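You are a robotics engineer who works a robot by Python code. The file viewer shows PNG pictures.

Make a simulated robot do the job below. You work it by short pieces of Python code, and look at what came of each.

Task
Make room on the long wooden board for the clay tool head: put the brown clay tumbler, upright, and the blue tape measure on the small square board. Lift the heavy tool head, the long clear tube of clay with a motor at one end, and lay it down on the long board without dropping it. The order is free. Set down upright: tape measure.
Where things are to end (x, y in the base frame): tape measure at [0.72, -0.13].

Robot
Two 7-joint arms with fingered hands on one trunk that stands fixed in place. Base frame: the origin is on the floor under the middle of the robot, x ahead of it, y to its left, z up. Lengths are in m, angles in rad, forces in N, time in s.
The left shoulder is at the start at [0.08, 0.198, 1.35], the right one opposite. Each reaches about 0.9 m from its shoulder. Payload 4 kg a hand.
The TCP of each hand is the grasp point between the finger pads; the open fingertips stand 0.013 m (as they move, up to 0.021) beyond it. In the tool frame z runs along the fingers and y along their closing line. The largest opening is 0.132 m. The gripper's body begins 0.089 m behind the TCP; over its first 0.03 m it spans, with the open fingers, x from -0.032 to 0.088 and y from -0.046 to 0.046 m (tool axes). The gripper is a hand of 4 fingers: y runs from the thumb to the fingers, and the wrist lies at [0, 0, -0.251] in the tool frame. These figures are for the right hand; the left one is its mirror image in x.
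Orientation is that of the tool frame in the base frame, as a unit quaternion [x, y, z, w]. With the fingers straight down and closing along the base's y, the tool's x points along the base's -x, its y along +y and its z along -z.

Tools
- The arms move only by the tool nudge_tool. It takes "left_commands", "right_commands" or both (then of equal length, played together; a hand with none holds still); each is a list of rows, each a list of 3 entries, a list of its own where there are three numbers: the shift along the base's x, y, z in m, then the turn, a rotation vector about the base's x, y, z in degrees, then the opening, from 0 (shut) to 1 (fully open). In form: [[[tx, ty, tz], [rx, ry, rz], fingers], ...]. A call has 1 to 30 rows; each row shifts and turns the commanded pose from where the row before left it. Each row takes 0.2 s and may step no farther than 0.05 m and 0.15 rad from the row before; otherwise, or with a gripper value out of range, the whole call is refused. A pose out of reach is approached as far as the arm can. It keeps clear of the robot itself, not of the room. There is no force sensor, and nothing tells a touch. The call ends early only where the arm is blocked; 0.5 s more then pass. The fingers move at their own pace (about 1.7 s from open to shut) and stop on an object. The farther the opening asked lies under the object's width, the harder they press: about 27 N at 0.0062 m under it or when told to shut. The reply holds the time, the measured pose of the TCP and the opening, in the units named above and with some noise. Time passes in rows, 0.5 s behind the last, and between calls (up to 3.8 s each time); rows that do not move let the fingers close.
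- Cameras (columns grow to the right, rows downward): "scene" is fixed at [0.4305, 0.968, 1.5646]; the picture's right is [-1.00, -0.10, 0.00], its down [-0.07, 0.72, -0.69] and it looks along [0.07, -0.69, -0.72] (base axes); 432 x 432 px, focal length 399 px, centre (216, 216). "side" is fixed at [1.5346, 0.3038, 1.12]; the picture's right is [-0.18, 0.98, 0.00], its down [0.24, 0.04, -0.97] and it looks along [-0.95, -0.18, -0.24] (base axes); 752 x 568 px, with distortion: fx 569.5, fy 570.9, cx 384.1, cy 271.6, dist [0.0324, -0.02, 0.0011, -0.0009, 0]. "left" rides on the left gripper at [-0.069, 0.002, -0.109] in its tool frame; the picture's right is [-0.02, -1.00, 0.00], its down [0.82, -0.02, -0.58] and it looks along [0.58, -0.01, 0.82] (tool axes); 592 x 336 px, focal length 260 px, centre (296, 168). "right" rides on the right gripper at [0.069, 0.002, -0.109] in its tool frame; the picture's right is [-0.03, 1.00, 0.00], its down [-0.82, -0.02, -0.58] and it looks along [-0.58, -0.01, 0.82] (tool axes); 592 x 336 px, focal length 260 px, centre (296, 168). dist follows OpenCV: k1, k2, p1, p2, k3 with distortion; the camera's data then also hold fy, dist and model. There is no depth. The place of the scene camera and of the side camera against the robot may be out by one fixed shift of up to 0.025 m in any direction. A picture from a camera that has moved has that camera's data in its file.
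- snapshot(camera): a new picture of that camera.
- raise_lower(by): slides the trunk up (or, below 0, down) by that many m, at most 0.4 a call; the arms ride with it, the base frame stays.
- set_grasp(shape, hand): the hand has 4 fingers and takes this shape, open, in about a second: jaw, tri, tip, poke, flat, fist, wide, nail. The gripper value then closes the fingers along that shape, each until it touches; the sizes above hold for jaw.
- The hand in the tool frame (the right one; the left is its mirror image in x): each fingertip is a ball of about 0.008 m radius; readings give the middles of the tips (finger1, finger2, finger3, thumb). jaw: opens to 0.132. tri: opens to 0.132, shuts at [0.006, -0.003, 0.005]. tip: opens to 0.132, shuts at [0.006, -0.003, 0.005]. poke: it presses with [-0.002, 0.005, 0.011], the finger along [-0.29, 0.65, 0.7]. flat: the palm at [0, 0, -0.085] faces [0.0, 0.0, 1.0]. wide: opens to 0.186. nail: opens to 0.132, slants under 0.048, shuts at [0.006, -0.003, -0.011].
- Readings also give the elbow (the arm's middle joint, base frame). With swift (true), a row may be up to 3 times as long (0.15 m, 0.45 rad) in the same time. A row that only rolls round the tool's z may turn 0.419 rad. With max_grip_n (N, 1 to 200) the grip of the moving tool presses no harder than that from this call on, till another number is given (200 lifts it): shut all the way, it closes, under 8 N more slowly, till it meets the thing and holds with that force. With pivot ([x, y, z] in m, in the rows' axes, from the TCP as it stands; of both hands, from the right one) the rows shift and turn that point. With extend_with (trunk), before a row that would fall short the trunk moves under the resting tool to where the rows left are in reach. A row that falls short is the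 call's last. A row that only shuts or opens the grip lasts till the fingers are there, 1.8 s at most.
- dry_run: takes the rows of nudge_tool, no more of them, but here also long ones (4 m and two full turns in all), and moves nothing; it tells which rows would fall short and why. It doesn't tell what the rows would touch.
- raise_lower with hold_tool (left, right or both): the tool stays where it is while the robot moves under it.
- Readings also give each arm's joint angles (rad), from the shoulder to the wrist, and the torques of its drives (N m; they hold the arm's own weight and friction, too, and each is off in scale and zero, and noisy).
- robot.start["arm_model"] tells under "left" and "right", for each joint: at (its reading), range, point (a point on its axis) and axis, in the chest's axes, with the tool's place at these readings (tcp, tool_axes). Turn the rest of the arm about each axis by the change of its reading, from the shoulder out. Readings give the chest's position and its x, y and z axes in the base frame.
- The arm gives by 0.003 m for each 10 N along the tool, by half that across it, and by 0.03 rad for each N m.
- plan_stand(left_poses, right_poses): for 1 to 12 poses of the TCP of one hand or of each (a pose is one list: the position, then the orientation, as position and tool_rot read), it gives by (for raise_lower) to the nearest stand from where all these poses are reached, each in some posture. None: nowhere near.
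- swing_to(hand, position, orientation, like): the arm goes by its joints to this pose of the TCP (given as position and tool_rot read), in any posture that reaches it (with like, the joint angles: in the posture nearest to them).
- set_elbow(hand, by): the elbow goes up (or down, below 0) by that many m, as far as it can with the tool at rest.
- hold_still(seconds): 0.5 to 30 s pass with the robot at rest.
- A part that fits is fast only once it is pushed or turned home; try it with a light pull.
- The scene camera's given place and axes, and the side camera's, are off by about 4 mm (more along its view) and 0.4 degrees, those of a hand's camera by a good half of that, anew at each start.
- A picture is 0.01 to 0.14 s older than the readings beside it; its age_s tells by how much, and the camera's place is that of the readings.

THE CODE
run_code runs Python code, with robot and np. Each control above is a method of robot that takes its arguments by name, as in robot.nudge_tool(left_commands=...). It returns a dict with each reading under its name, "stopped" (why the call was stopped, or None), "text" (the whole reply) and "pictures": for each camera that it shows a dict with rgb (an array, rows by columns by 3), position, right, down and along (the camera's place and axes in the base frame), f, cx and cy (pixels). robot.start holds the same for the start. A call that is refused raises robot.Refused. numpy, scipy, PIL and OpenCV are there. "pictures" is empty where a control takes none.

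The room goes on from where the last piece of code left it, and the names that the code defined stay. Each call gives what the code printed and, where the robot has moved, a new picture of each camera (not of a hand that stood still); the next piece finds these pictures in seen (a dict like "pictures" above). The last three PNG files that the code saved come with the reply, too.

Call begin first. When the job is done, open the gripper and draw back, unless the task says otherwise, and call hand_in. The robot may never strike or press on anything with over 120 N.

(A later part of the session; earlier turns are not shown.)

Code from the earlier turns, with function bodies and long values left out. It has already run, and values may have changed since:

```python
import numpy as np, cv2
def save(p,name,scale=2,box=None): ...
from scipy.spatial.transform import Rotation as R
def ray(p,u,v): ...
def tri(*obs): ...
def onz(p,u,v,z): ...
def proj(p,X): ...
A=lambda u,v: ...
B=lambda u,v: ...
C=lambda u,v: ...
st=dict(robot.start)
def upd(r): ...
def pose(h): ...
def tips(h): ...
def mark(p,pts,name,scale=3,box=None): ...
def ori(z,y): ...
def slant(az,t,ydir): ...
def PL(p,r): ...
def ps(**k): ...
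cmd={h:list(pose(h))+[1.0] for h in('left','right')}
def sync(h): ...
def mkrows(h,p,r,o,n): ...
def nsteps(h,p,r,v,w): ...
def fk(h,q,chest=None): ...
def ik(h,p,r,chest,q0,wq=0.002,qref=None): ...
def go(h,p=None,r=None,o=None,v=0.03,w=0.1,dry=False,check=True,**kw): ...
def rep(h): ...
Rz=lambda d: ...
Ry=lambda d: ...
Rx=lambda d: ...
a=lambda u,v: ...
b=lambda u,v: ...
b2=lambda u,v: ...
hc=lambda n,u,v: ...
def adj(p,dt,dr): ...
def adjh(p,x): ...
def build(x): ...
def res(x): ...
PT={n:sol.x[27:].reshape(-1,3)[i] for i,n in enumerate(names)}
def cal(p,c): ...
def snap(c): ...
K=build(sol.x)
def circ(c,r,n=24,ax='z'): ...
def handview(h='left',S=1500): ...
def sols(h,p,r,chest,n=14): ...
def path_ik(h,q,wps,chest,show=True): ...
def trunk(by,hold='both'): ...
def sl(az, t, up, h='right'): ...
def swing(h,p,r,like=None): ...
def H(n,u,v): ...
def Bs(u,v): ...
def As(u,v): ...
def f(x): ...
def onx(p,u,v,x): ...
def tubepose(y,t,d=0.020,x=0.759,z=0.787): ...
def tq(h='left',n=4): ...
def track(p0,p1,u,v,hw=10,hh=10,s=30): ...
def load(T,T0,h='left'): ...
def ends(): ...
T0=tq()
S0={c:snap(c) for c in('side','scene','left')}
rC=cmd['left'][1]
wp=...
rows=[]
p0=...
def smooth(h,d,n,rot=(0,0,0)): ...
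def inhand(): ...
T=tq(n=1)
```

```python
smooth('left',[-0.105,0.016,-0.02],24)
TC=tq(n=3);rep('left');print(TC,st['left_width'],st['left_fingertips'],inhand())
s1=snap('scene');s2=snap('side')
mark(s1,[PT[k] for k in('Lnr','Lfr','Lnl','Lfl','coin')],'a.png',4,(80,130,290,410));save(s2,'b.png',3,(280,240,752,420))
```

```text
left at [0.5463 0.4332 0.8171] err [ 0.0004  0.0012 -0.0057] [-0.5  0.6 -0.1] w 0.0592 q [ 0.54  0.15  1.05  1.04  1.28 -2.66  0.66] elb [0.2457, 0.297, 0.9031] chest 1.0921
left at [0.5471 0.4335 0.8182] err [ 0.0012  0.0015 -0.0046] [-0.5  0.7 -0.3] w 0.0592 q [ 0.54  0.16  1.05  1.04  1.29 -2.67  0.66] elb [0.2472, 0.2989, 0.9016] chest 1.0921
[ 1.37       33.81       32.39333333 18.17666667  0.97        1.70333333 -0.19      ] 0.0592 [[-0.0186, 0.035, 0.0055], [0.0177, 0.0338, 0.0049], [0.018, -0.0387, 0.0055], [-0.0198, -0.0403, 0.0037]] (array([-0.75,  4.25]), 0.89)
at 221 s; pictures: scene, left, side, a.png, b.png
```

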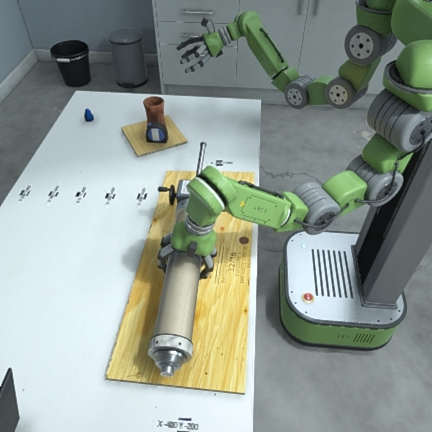

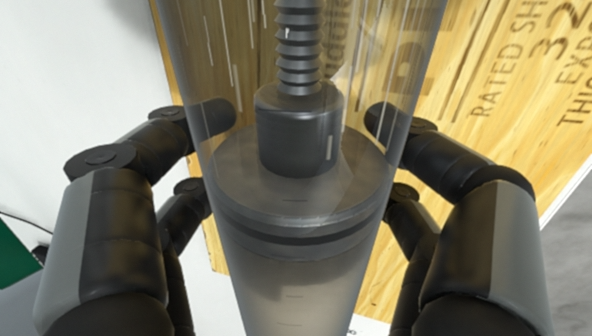

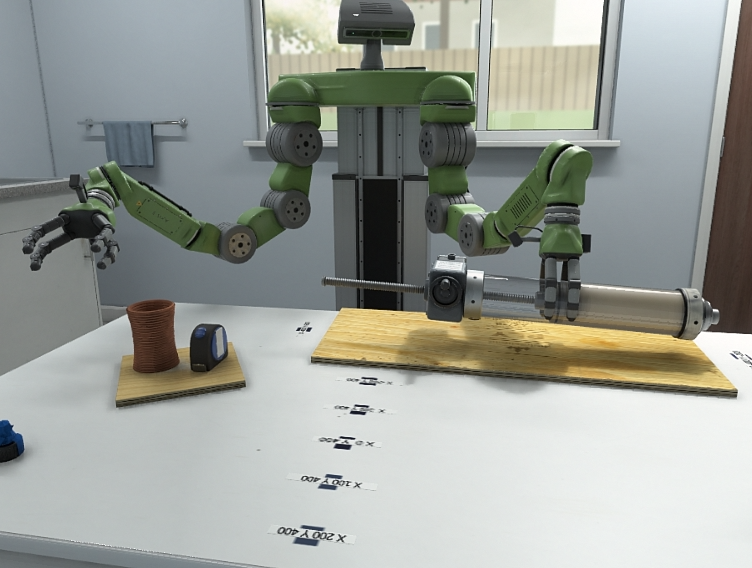

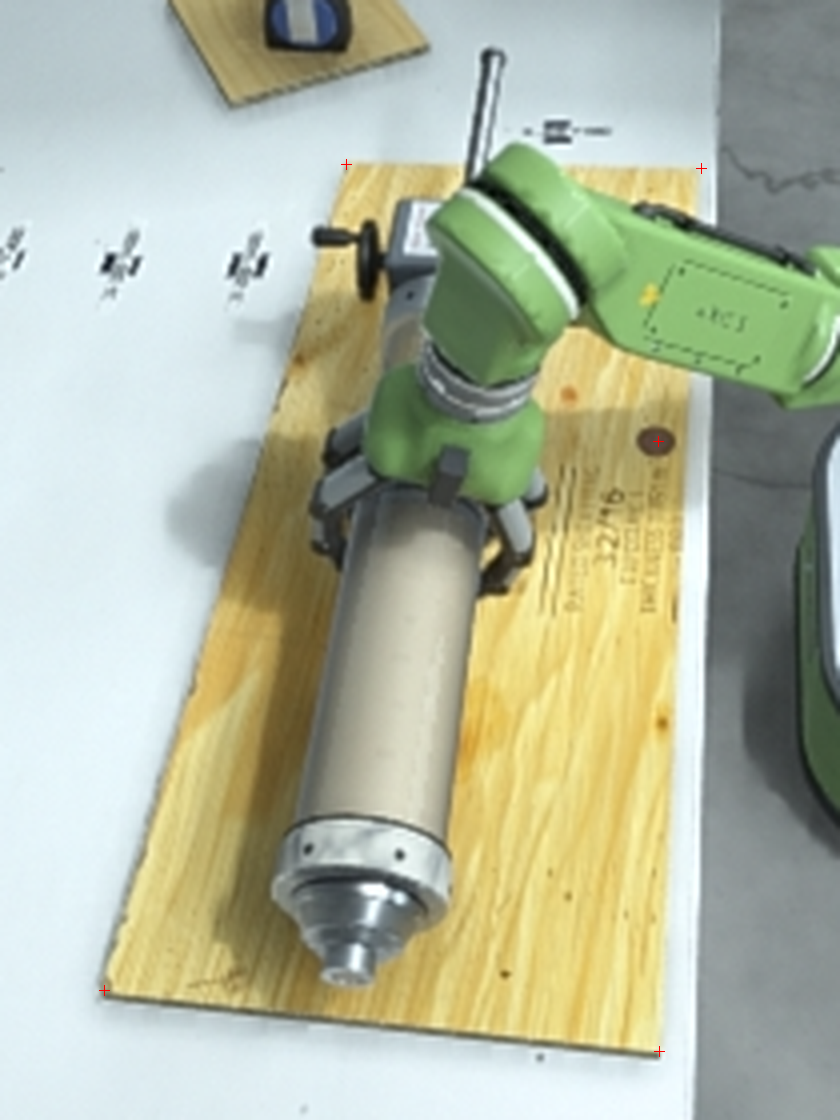

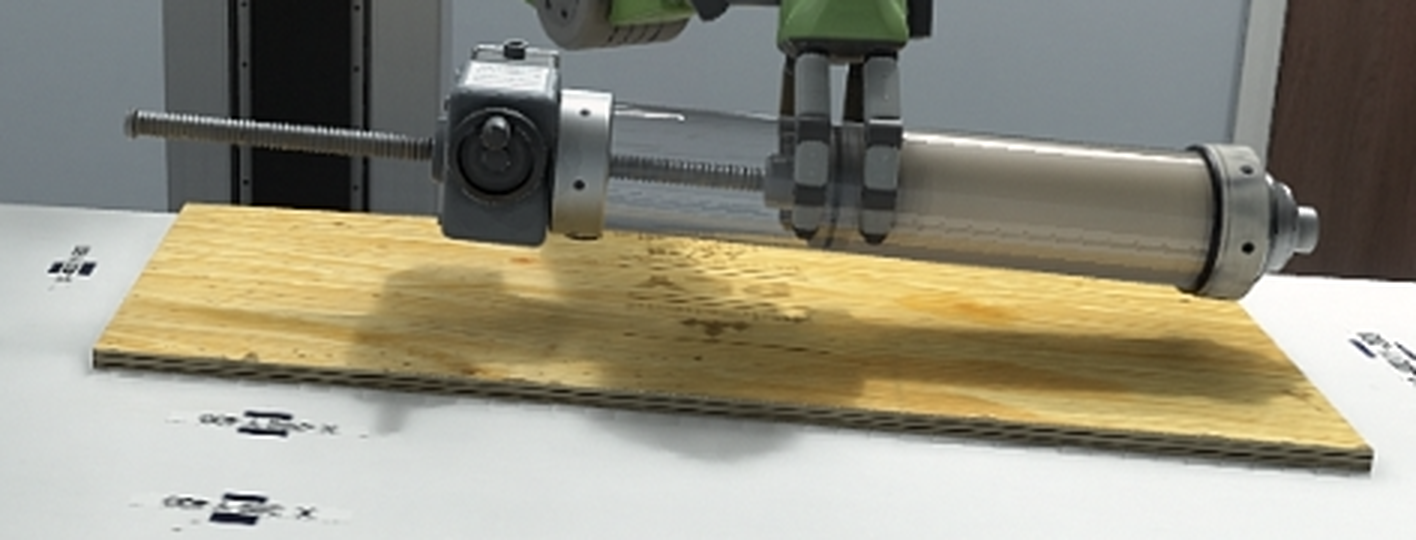

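```python
S_=lambda u,v:(s1,80+u/4,130+v/4);D_=lambda u,v:(s2,280+u/3,240+v/3)
e1=tri(S_(493,57),D_(127,123));e2=tri(S_(346,972),D_(1313,230));print(e1,e2)
print('crank',tri(S_(315,236),D_(495,133)))
print('capscrew',tri(S_(308,849),D_(1250,172)))
d=e2[0]-e1[0];print(np.degrees(np.arctan2(d[2],d[1])),np.degrees(np.arctan2(d[0],d[1])))
print('start',tri(As(421,197),(K['sd'],80+638/4,300+229/4)),tri(As(207,776),Bs(1322,427)))
```

```text
(array([0.5457, 0.0115, 0.8551]), [0.0002, 0.0002]) (array([0.5404, 0.6871, 0.8244]), [0.001, 0.001])
crank (array([0.6324, 0.246 , 0.8819]), [0.0009, 0.0009])
capscrew (array([0.5622, 0.6451, 0.8613]), [0.0001, 0.0001])
-2.601792816650432 -0.44946921580719945
start (array([ 0.7607, -0.058 ,  0.7854]), [0.0013, 0.0013]) (array([0.761 , 0.6199, 0.7876]), [0.001, 0.001])
at 221 s; pictures: none, as the robot has not moved
```

```python
smooth('left',[-0.003,-0.002,-0.026],16,rot=(2.0,-0.5,0))
TC=tq(n=2);rep('left');print(TC)
S1=snap('side');save(S1,'b.png',3,(280,240,752,420))
for i in range(8):
    go('left',cmd['left'][0]+[0,0,-0.0025],v=0.00125,check=False)
    T=tq(n=1);w,_=load(T,TC);print('  ',w,st['left_width'])
    if w[2]>12:break
save(snap('side'),'c.png',3,(280,240,752,420))
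```

```text
left at [0.5441 0.4309 0.7937] err [ 0.0012  0.0009 -0.0031] [-0.7  0.2 -0.1] w 0.0591 q [ 0.53  0.1   1.02  1.12  1.18 -2.58  0.58] elb [0.2391, 0.2891, 0.8792] chest 1.0853
left at [0.544  0.4314 0.7934] err [ 0.0011  0.0014 -0.0034] [-0.6  0.5  0. ] w 0.0591 q [ 0.53  0.1   1.02  1.12  1.18 -2.58  0.58] elb [0.2378, 0.2898, 0.8766] chest 1.0853
[ 1.205 32.875 32.335 18.815  0.745  1.735 -0.205]
left at [0.5438 0.4303 0.7959] err [0.0009 0.0003 0.0016] [-0.5  0.4  0.1] w 0.0591 q [ 0.52  0.1   1.03  1.11  1.19 -2.59  0.6 ] elb [0.2404, 0.2903, 0.8814] chest 1.0853
   [ 0.14 -0.44 -1.03  0.35 -0.37  0.06] 0.0591
left at [0.5444 0.4305 0.793 ] err [0.0015 0.0005 0.0012] [-0.4  0.5 -0. ] w 0.0591 q [ 0.52  0.1   1.02  1.12  1.18 -2.58  0.58] elb [0.2408, 0.2885, 0.878] chest 1.0852
   [-0.3  -0.77 -0.44  0.22 -0.17  0.05] 0.0591
left at [0.5452 0.4305 0.7906] err [0.0023 0.0005 0.0013] [-0.4  0.5 -0. ] w 0.0591 q [ 0.52  0.11  1.01  1.12  1.17 -2.57  0.58] elb [0.241, 0.2875, 0.8757] chest 1.0852
   [-0.75 -0.3  -0.07  0.02 -0.11  0.01] 0.0591
left at [0.5444 0.4309 0.7883] err [0.0015 0.0009 0.0015] [-0.5  0.4 -0. ] w 0.0591 q [ 0.52  0.1   1.    1.13  1.17 -2.56  0.57] elb [0.239, 0.2886, 0.8742] chest 1.0853
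   [-0.33 -0.66 -0.42  0.22 -0.18  0.04] 0.0591
left at [0.5426 0.4297 0.7852] err [-0.0003 -0.0003  0.0009] [-0.5  0.6 -0. ] w 0.0591 q [ 0.52  0.1   1.    1.13  1.16 -2.55  0.56] elb [0.2384, 0.2875, 0.8746] chest 1.0853
   [ 0.01 -0.7  -0.42  0.24 -0.1   0.05] 0.0591
left at [0.5438 0.4304 0.782 ] err [0.0009 0.0004 0.0002] [-0.5  0.6 -0. ] w 0.0591 q [ 0.52  0.1   0.99  1.14  1.15 -2.55  0.56] elb [0.2383, 0.287, 0.8711] chest 1.0852
   [ 0.17 -0.5  -0.19  0.17  0.01  0.03] 0.0591
left at [0.5446 0.4314 0.7811] err [0.0017 0.0014 0.0018] [-0.3  0.5  0. ] w 0.0591 q [ 0.52  0.1   0.98  1.15  1.14 -2.54  0.55] elb [0.2387, 0.2906, 0.873] chest 1.0853
   [ 0.14 -0.34 -0.64  0.4  -0.24  0.02] 0.0591
left at [0.5446 0.4309 0.7802] err [0.0017 0.0009 0.0034] [-0.3  0.3  0. ] w 0.059 q [ 0.52  0.1   0.97  1.15  1.14 -2.53  0.55] elb [0.2369, 0.2853, 0.8709] chest 1.0853
   [-0.28  0.57  2.47  0.23  0.01  0.03] 0.059
at 237 s; pictures: scene, left, side, b.png, c.png
```

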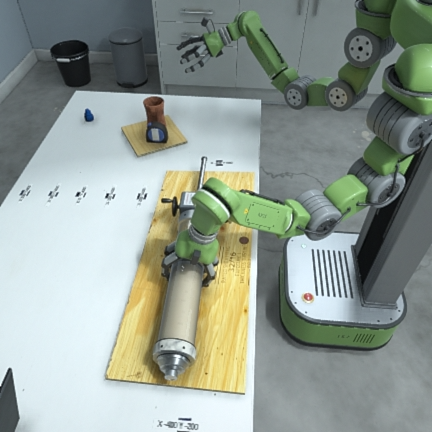

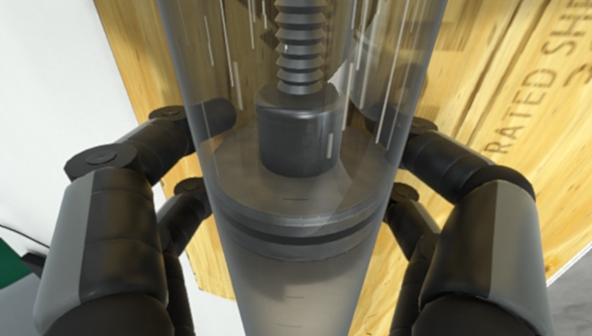

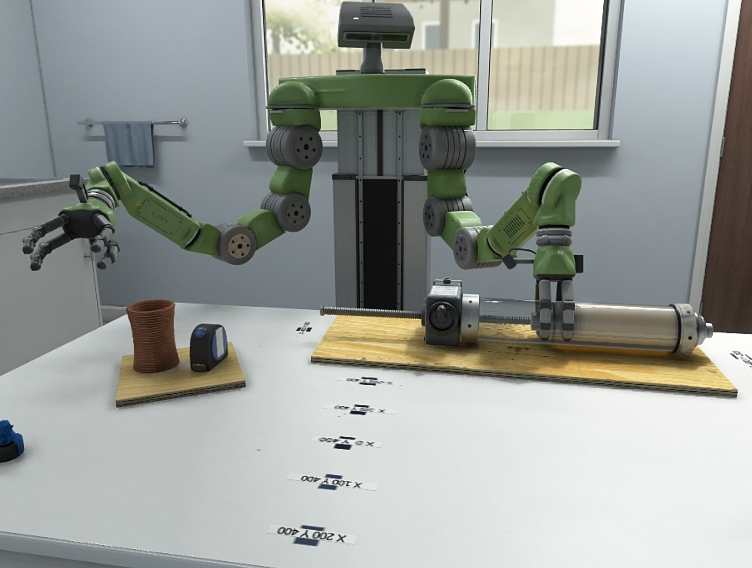

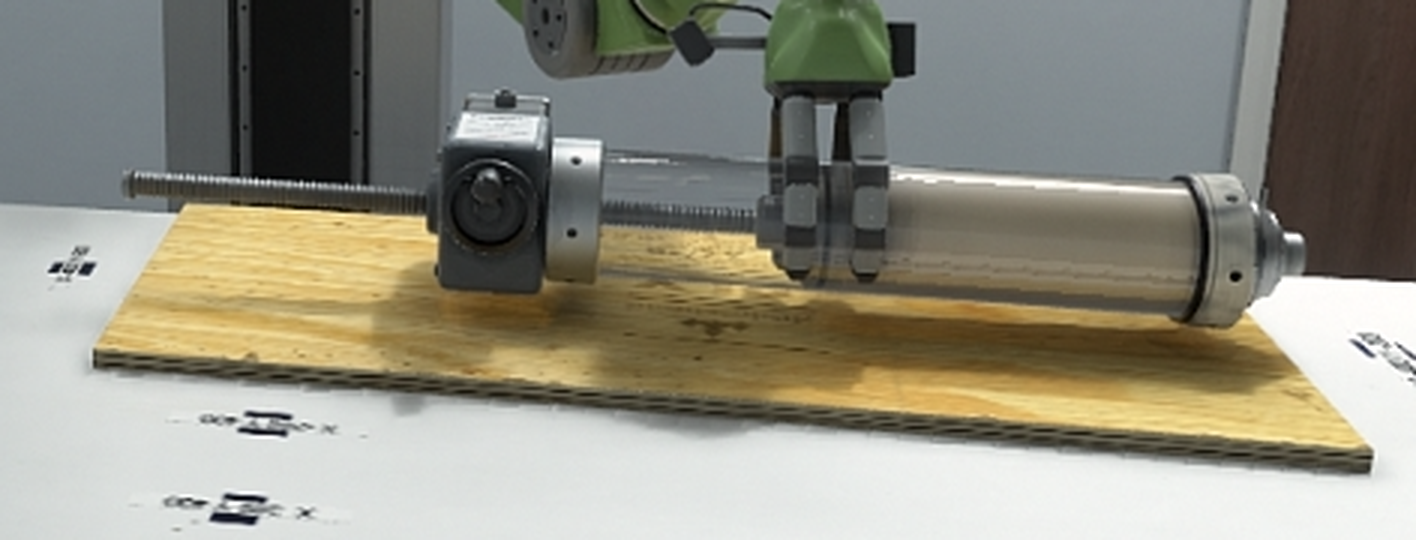

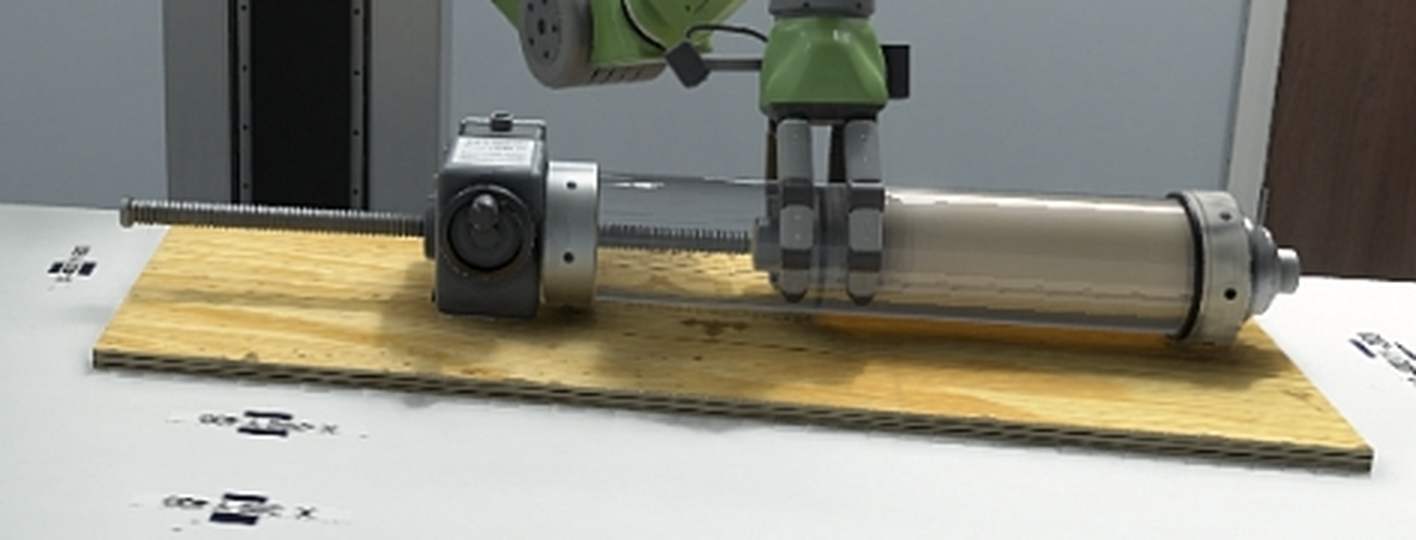

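```python
for i in range(4):
    go('left',cmd['left'][0]+[0,0,-0.002],v=0.001,check=False)
    T=tq(n=1);w,_=load(T,TC);print('  ',w,st['left_width'])
    if w[2]>13:break
S2=snap('side');save(S2,'c.png',3,(280,240,752,420))
```

```text
left at [0.5449 0.4311 0.7799] err [0.002  0.0011 0.0051] [-0.2  0.1  0.1] w 0.059 q [ 0.52  0.1   0.97  1.16  1.13 -2.52  0.54] elb [0.2369, 0.2853, 0.8709] chest 1.0861
   [ 0.17  0.93  6.09  0.35 -0.11  0.07] 0.059
left at [0.5449 0.431  0.7798] err [0.002 0.001 0.007] [-0.2  0.1  0.1] w 0.059 q [ 0.52  0.1   0.97  1.16  1.13 -2.52  0.53] elb [0.2363, 0.2886, 0.8678] chest 1.0862
   [-0.37  1.77 10.37  0.31 -0.05  0.07] 0.059
left at [0.5449 0.431  0.7797] err [0.002  0.001  0.0089] [-0.2  0.1  0.1] w 0.059 q [ 0.52  0.1   0.96  1.16  1.13 -2.52  0.53] elb [0.2363, 0.2886, 0.8678] chest 1.0861
   [-0.5   2.38 14.19  0.13 -0.    0.03] 0.0589
at 241 s; pictures: scene, side, c.png
```

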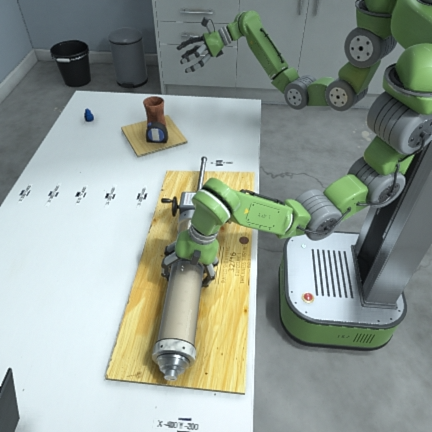

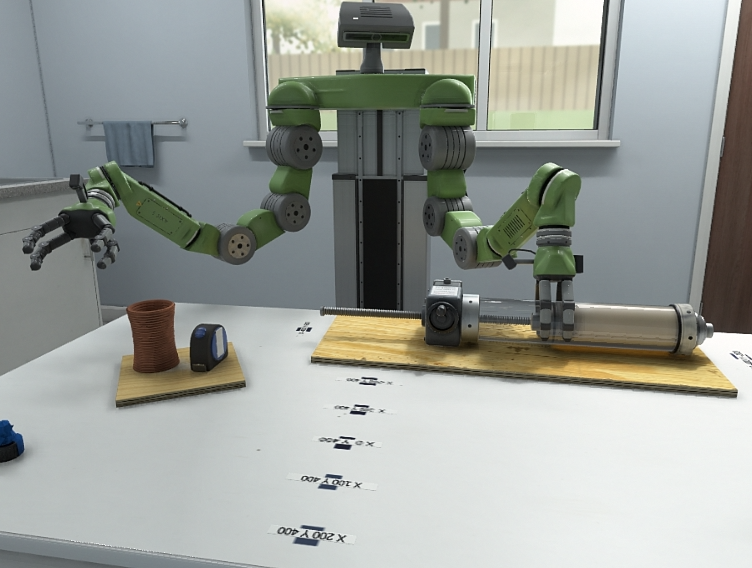

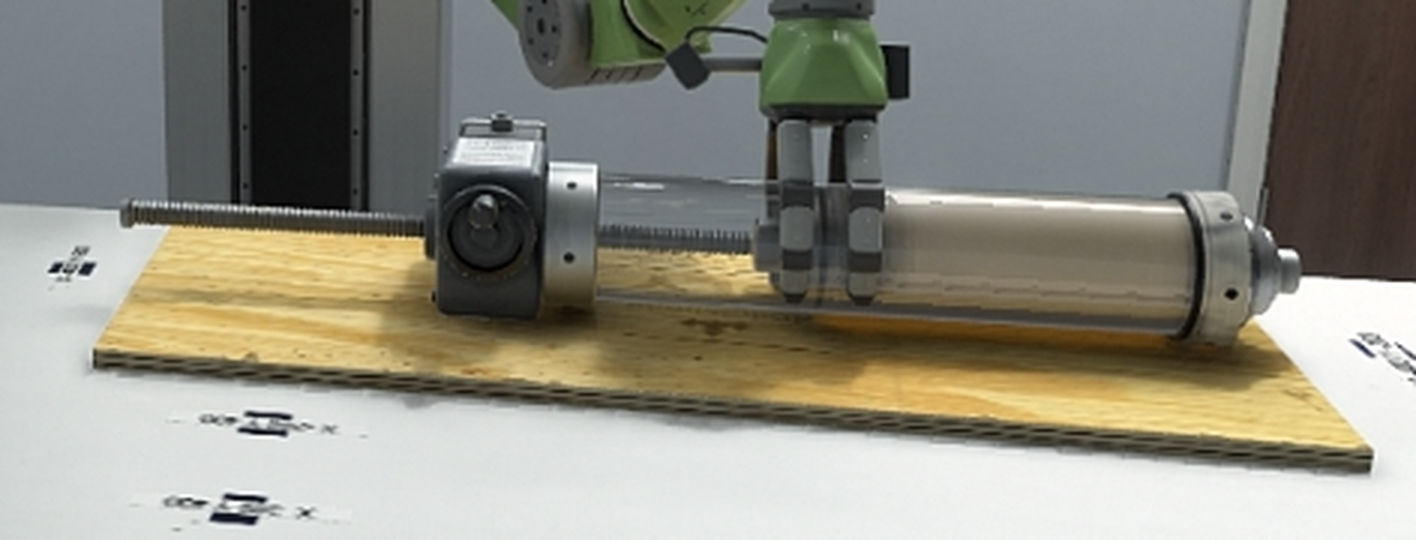

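```python
go('left',cmd['left'][0]+[0.001,0,0.0035],v=0.002,check=False)
go('left',o=0.66)
upd(robot.hold_still(seconds=0.5));rep('left');print(tips('left').round(4))
zt=cmd['left'][1].apply([0,0,1])
go('left',pose('left')[0]-0.009*zt,v=0.003)
go('left',o=0.82)
print(tips('left').round(4))
s=snap('side');print(track(S2,s,444,320,14,14),track(S2,s,686,329,10,18))
```

```text
left at [0.545  0.431  0.7798] err [0.0011 0.001  0.0055] [-0.3  0.2  0. ] w 0.0588 q [ 0.52  0.1   0.97  1.15  1.13 -2.52  0.53] elb [0.2378, 0.2884, 0.8688] chest 1.0859
left at [0.5453 0.428  0.7808] err [ 0.0014 -0.002   0.0065] [-0.1  0.2  0. ] w 0.0883 q [ 0.52  0.11  0.96  1.14  1.12 -2.51  0.52] elb [0.2384, 0.2886, 0.868] chest 1.0853
left at [0.5453 0.4278 0.781 ] err [ 0.0014 -0.0022  0.0067] [-0.2  0.2 -0.1] w 0.0876 q [ 0.52  0.11  0.96  1.14  1.12 -2.51  0.53] elb [0.2365, 0.29, 0.8715] chest 1.0853
[[0.5959 0.4091 0.7893]
 [0.5972 0.4457 0.7909]
 [0.4977 0.4452 0.7609]
 [0.4976 0.4106 0.7602]]
left at [0.5446 0.4284 0.7921] err [0.0019 0.0009 0.0025] [-0.2  0.1 -0.1] w 0.0874 q [ 0.52  0.1   1.    1.12  1.14 -2.54  0.55] elb [0.2383, 0.2923, 0.8755] chest 1.0852
left at [0.5444 0.4285 0.7922] err [0.0017 0.001  0.0026] [-0.2  0.1 -0.1] w 0.1077 q [ 0.52  0.1   1.    1.12  1.14 -2.54  0.55] elb [0.2383, 0.2923, 0.8755] chest 1.0852
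[[0.6062 0.41   0.8036]
 [0.6052 0.4459 0.8057]
 [0.4867 0.4477 0.7688]
 [0.487  0.4112 0.7682]]
(array([0., 0.]), 0.97) (array([0., 0.]), 0.99)
at 247 s; pictures: scene, left, side
```

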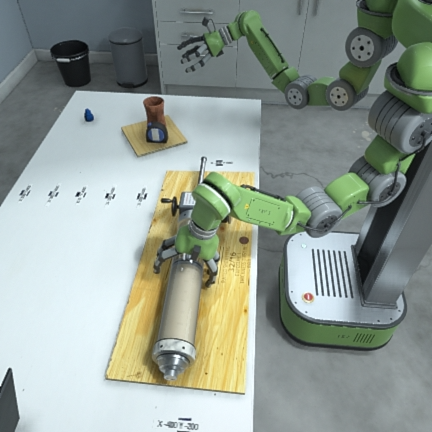

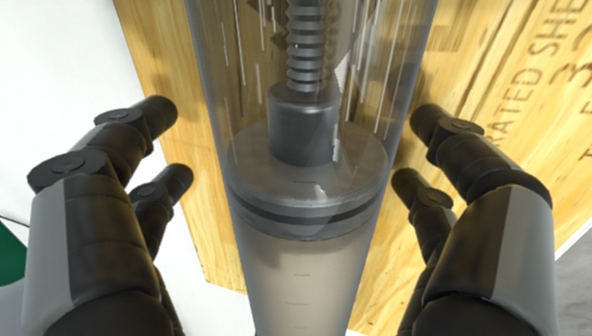

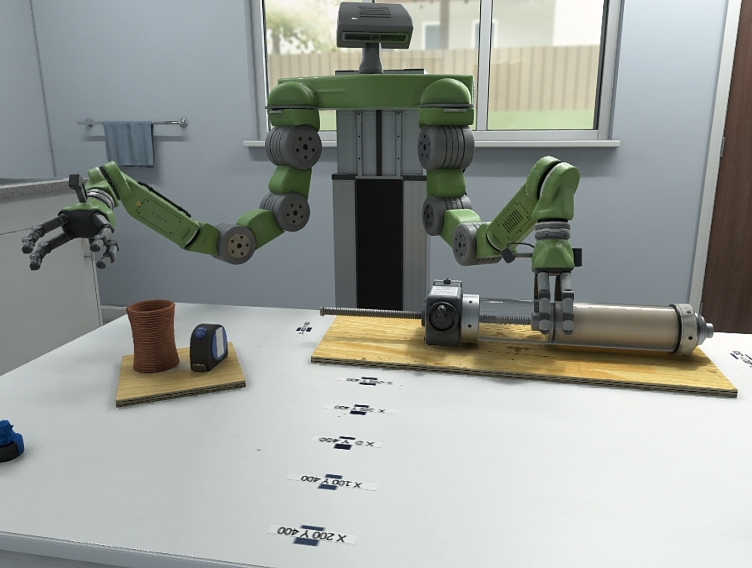

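```python
go('left',cmd['left'][0]+[-0.009,0,0.025],v=0.006)
go('left',o=0.95)
r=trunk(0.24,None)
go('left',o=1.0);go('right',o=1.0)
upd(robot.hold_still(seconds=3))
s1=snap('scene');s2=snap('side')
print(track(S2,s2,444,320,14,14),track(S2,s2,686,329,10,18))
print('coin',track(K['sc'],s1,244,240,7,7,10),'blue',track(K['sc'],s1,89,116,9,9,10),'sq',track(K['sd'],s2,118,403,10,10,10),'long',track(K['sd'],s2,733,392,8,8,8))
mark(s1,[PT[k] for k in('Lnr','Lfr','Lnl','Lfl','coin','Sn','Sr','Sf','Sl')]+[[0.72,-0.13,0.79]],'a.png',3.5,(70,80,290,410))
mark(s2,[[0.72,-0.13,0.753],[0.72,-0.13,0.79]],'b.png',2.3,(100,260,752,430))
save(s2,'c.png',8,(400,270,500,360))
```

```text
left at [0.534  0.4279 0.8153] err [0.0003 0.0004 0.0007] [-0.2  0.1 -0.1] w 0.1078 q [ 0.53  0.07  1.12  1.07  1.22 -2.62  0.62] elb [0.2401, 0.2893, 0.8878] chest 1.0852
left at [0.534 0.428 0.815] err [0.0003 0.0005 0.0004] [-0.2  0.1 -0.1] w 0.1257 q [ 0.53  0.08  1.12  1.07  1.22 -2.62  0.62] elb [0.2401, 0.2893, 0.8878] chest 1.0852
trunk [0.0036, -0.001, 1.3224] []
left at [0.5362 0.4291 1.0564] err [0. 0. 0.] [0. 0. 0.] w 0.1258 q [ 0.53  0.06  1.16  1.03  1.2  -2.6   0.6 ] elb [0.2348, 0.287, 1.1321] chest 1.3224
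right at [ 0.6617 -0.4199  1.1492] err [0. 0. 0.] [0. 0. 0.] w 0.0934 q [ 0.66  0.2   0.78  1.25  1.34 -1.68  1.39] elb [0.2332, -0.3162, 1.0944] chest 1.3224
left at [0.536  0.4291 1.0565] err [-0.0002  0.      0.0001] [0. 0. 0.] w 0.1318 q [ 0.53  0.06  1.17  1.03  1.2  -2.6   0.6 ] elb [0.2366, 0.2883, 1.132] chest 1.3225
right at [ 0.6616 -0.42    1.1497] err [-0.0001 -0.0001  0.0005] [-0.1 -0.   0.2] w 0.1314 q [ 0.67  0.2   0.78  1.25  1.34 -1.68  1.39] elb [0.2332, -0.3162, 1.0944] chest 1.3225
(array([0., 0.]), 0.97) (array([0., 0.]), 0.99)
coin (array([0., 0.]), 1.0) blue (array([0., 0.]), 1.0) sq (array([0., 0.]), 1.0) long (array([0., 0.]), 1.0)
at 257 s; pictures: scene, right, left, side, a.png, b.png, c.png
```

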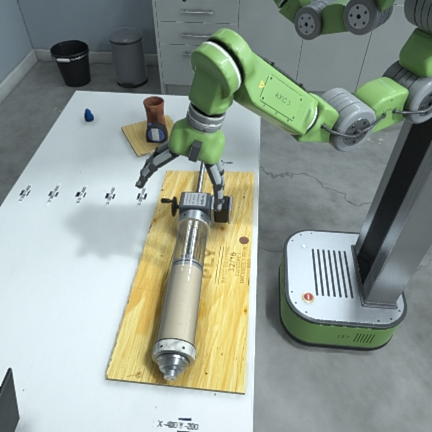

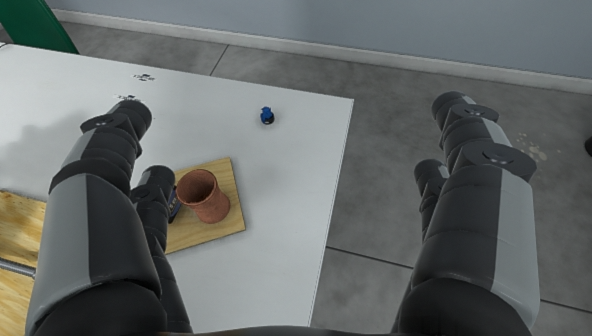

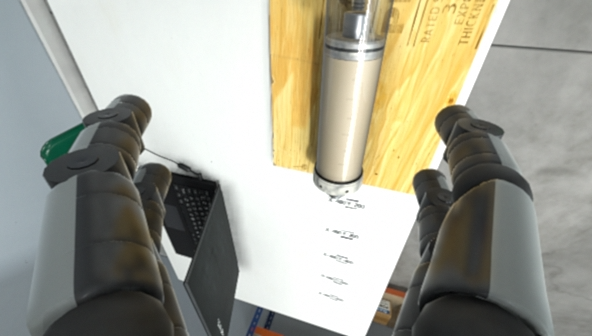

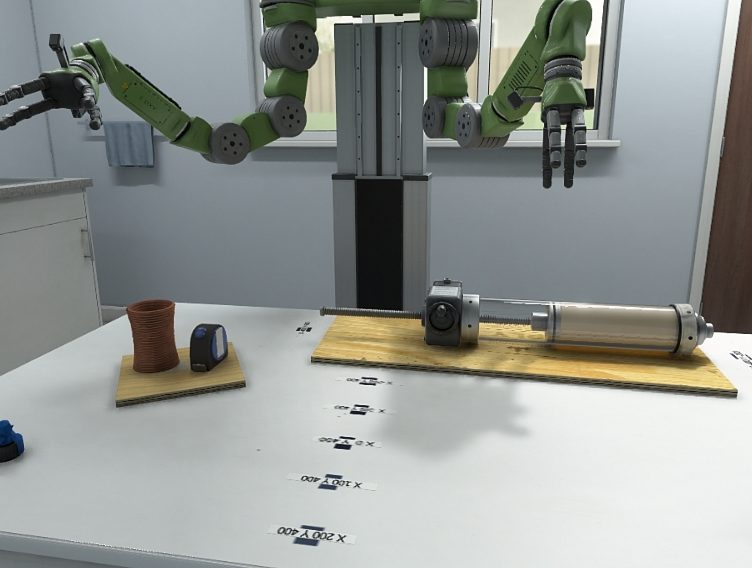

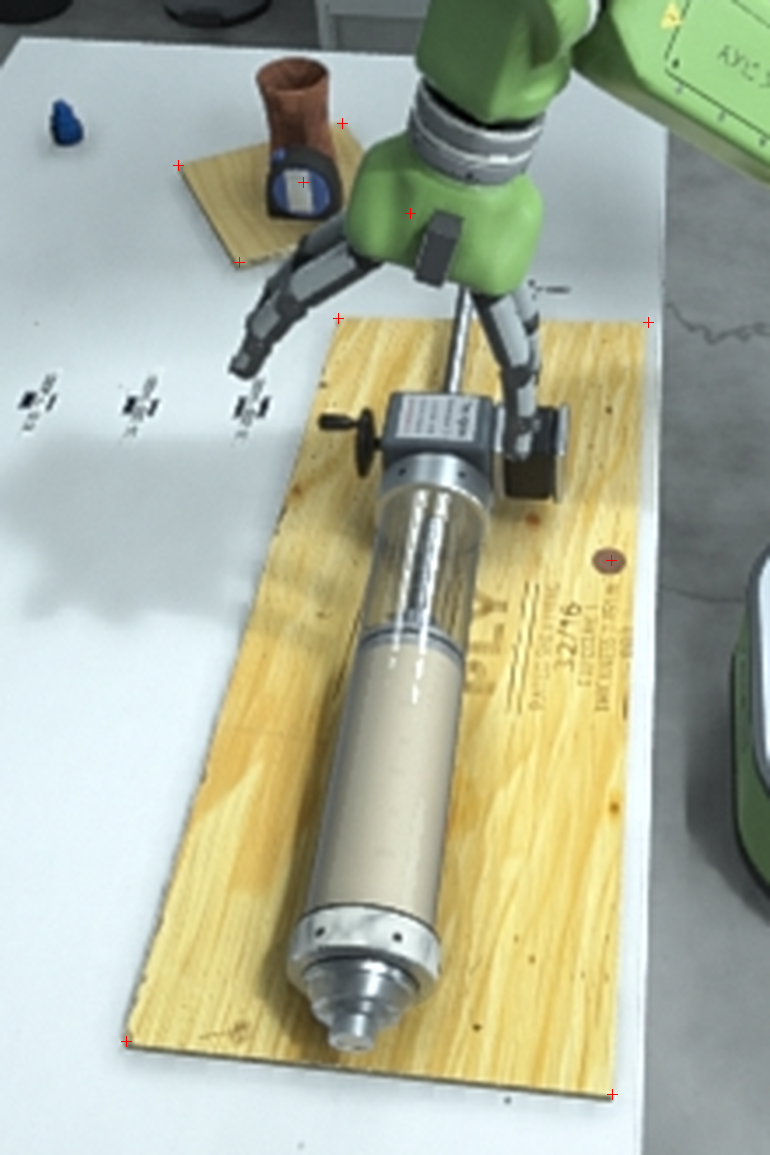

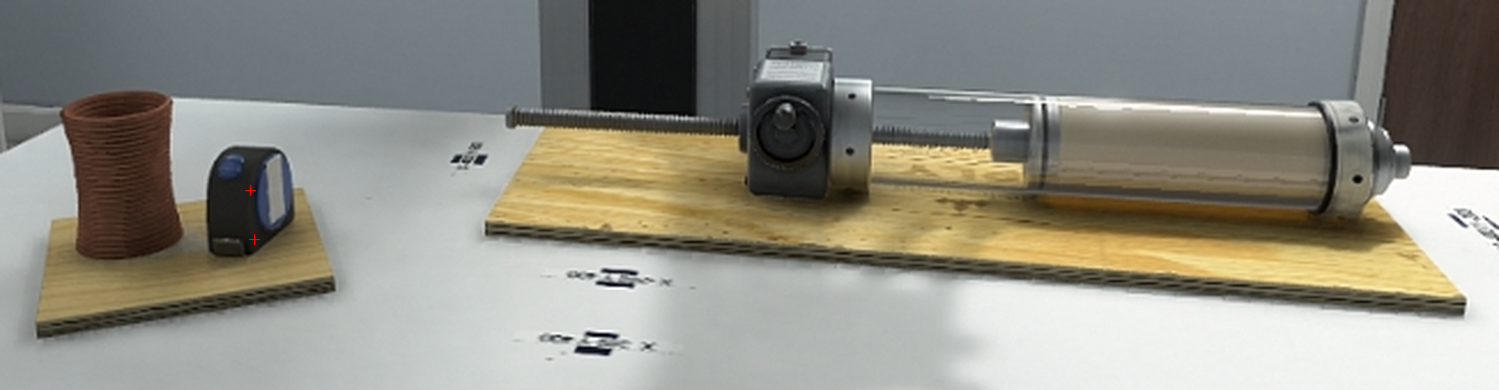

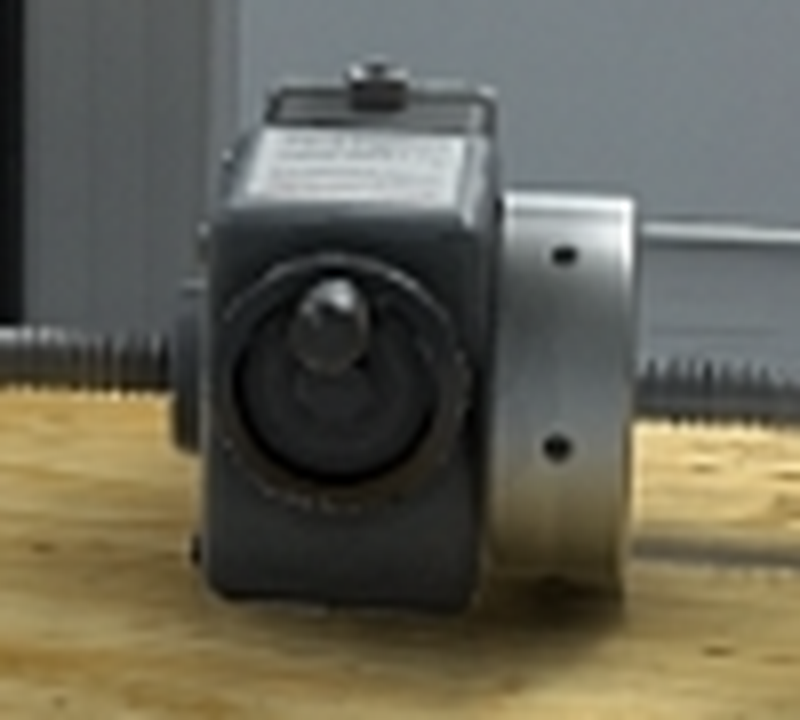

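Request:
hand_in()

```text
Handed in.
```

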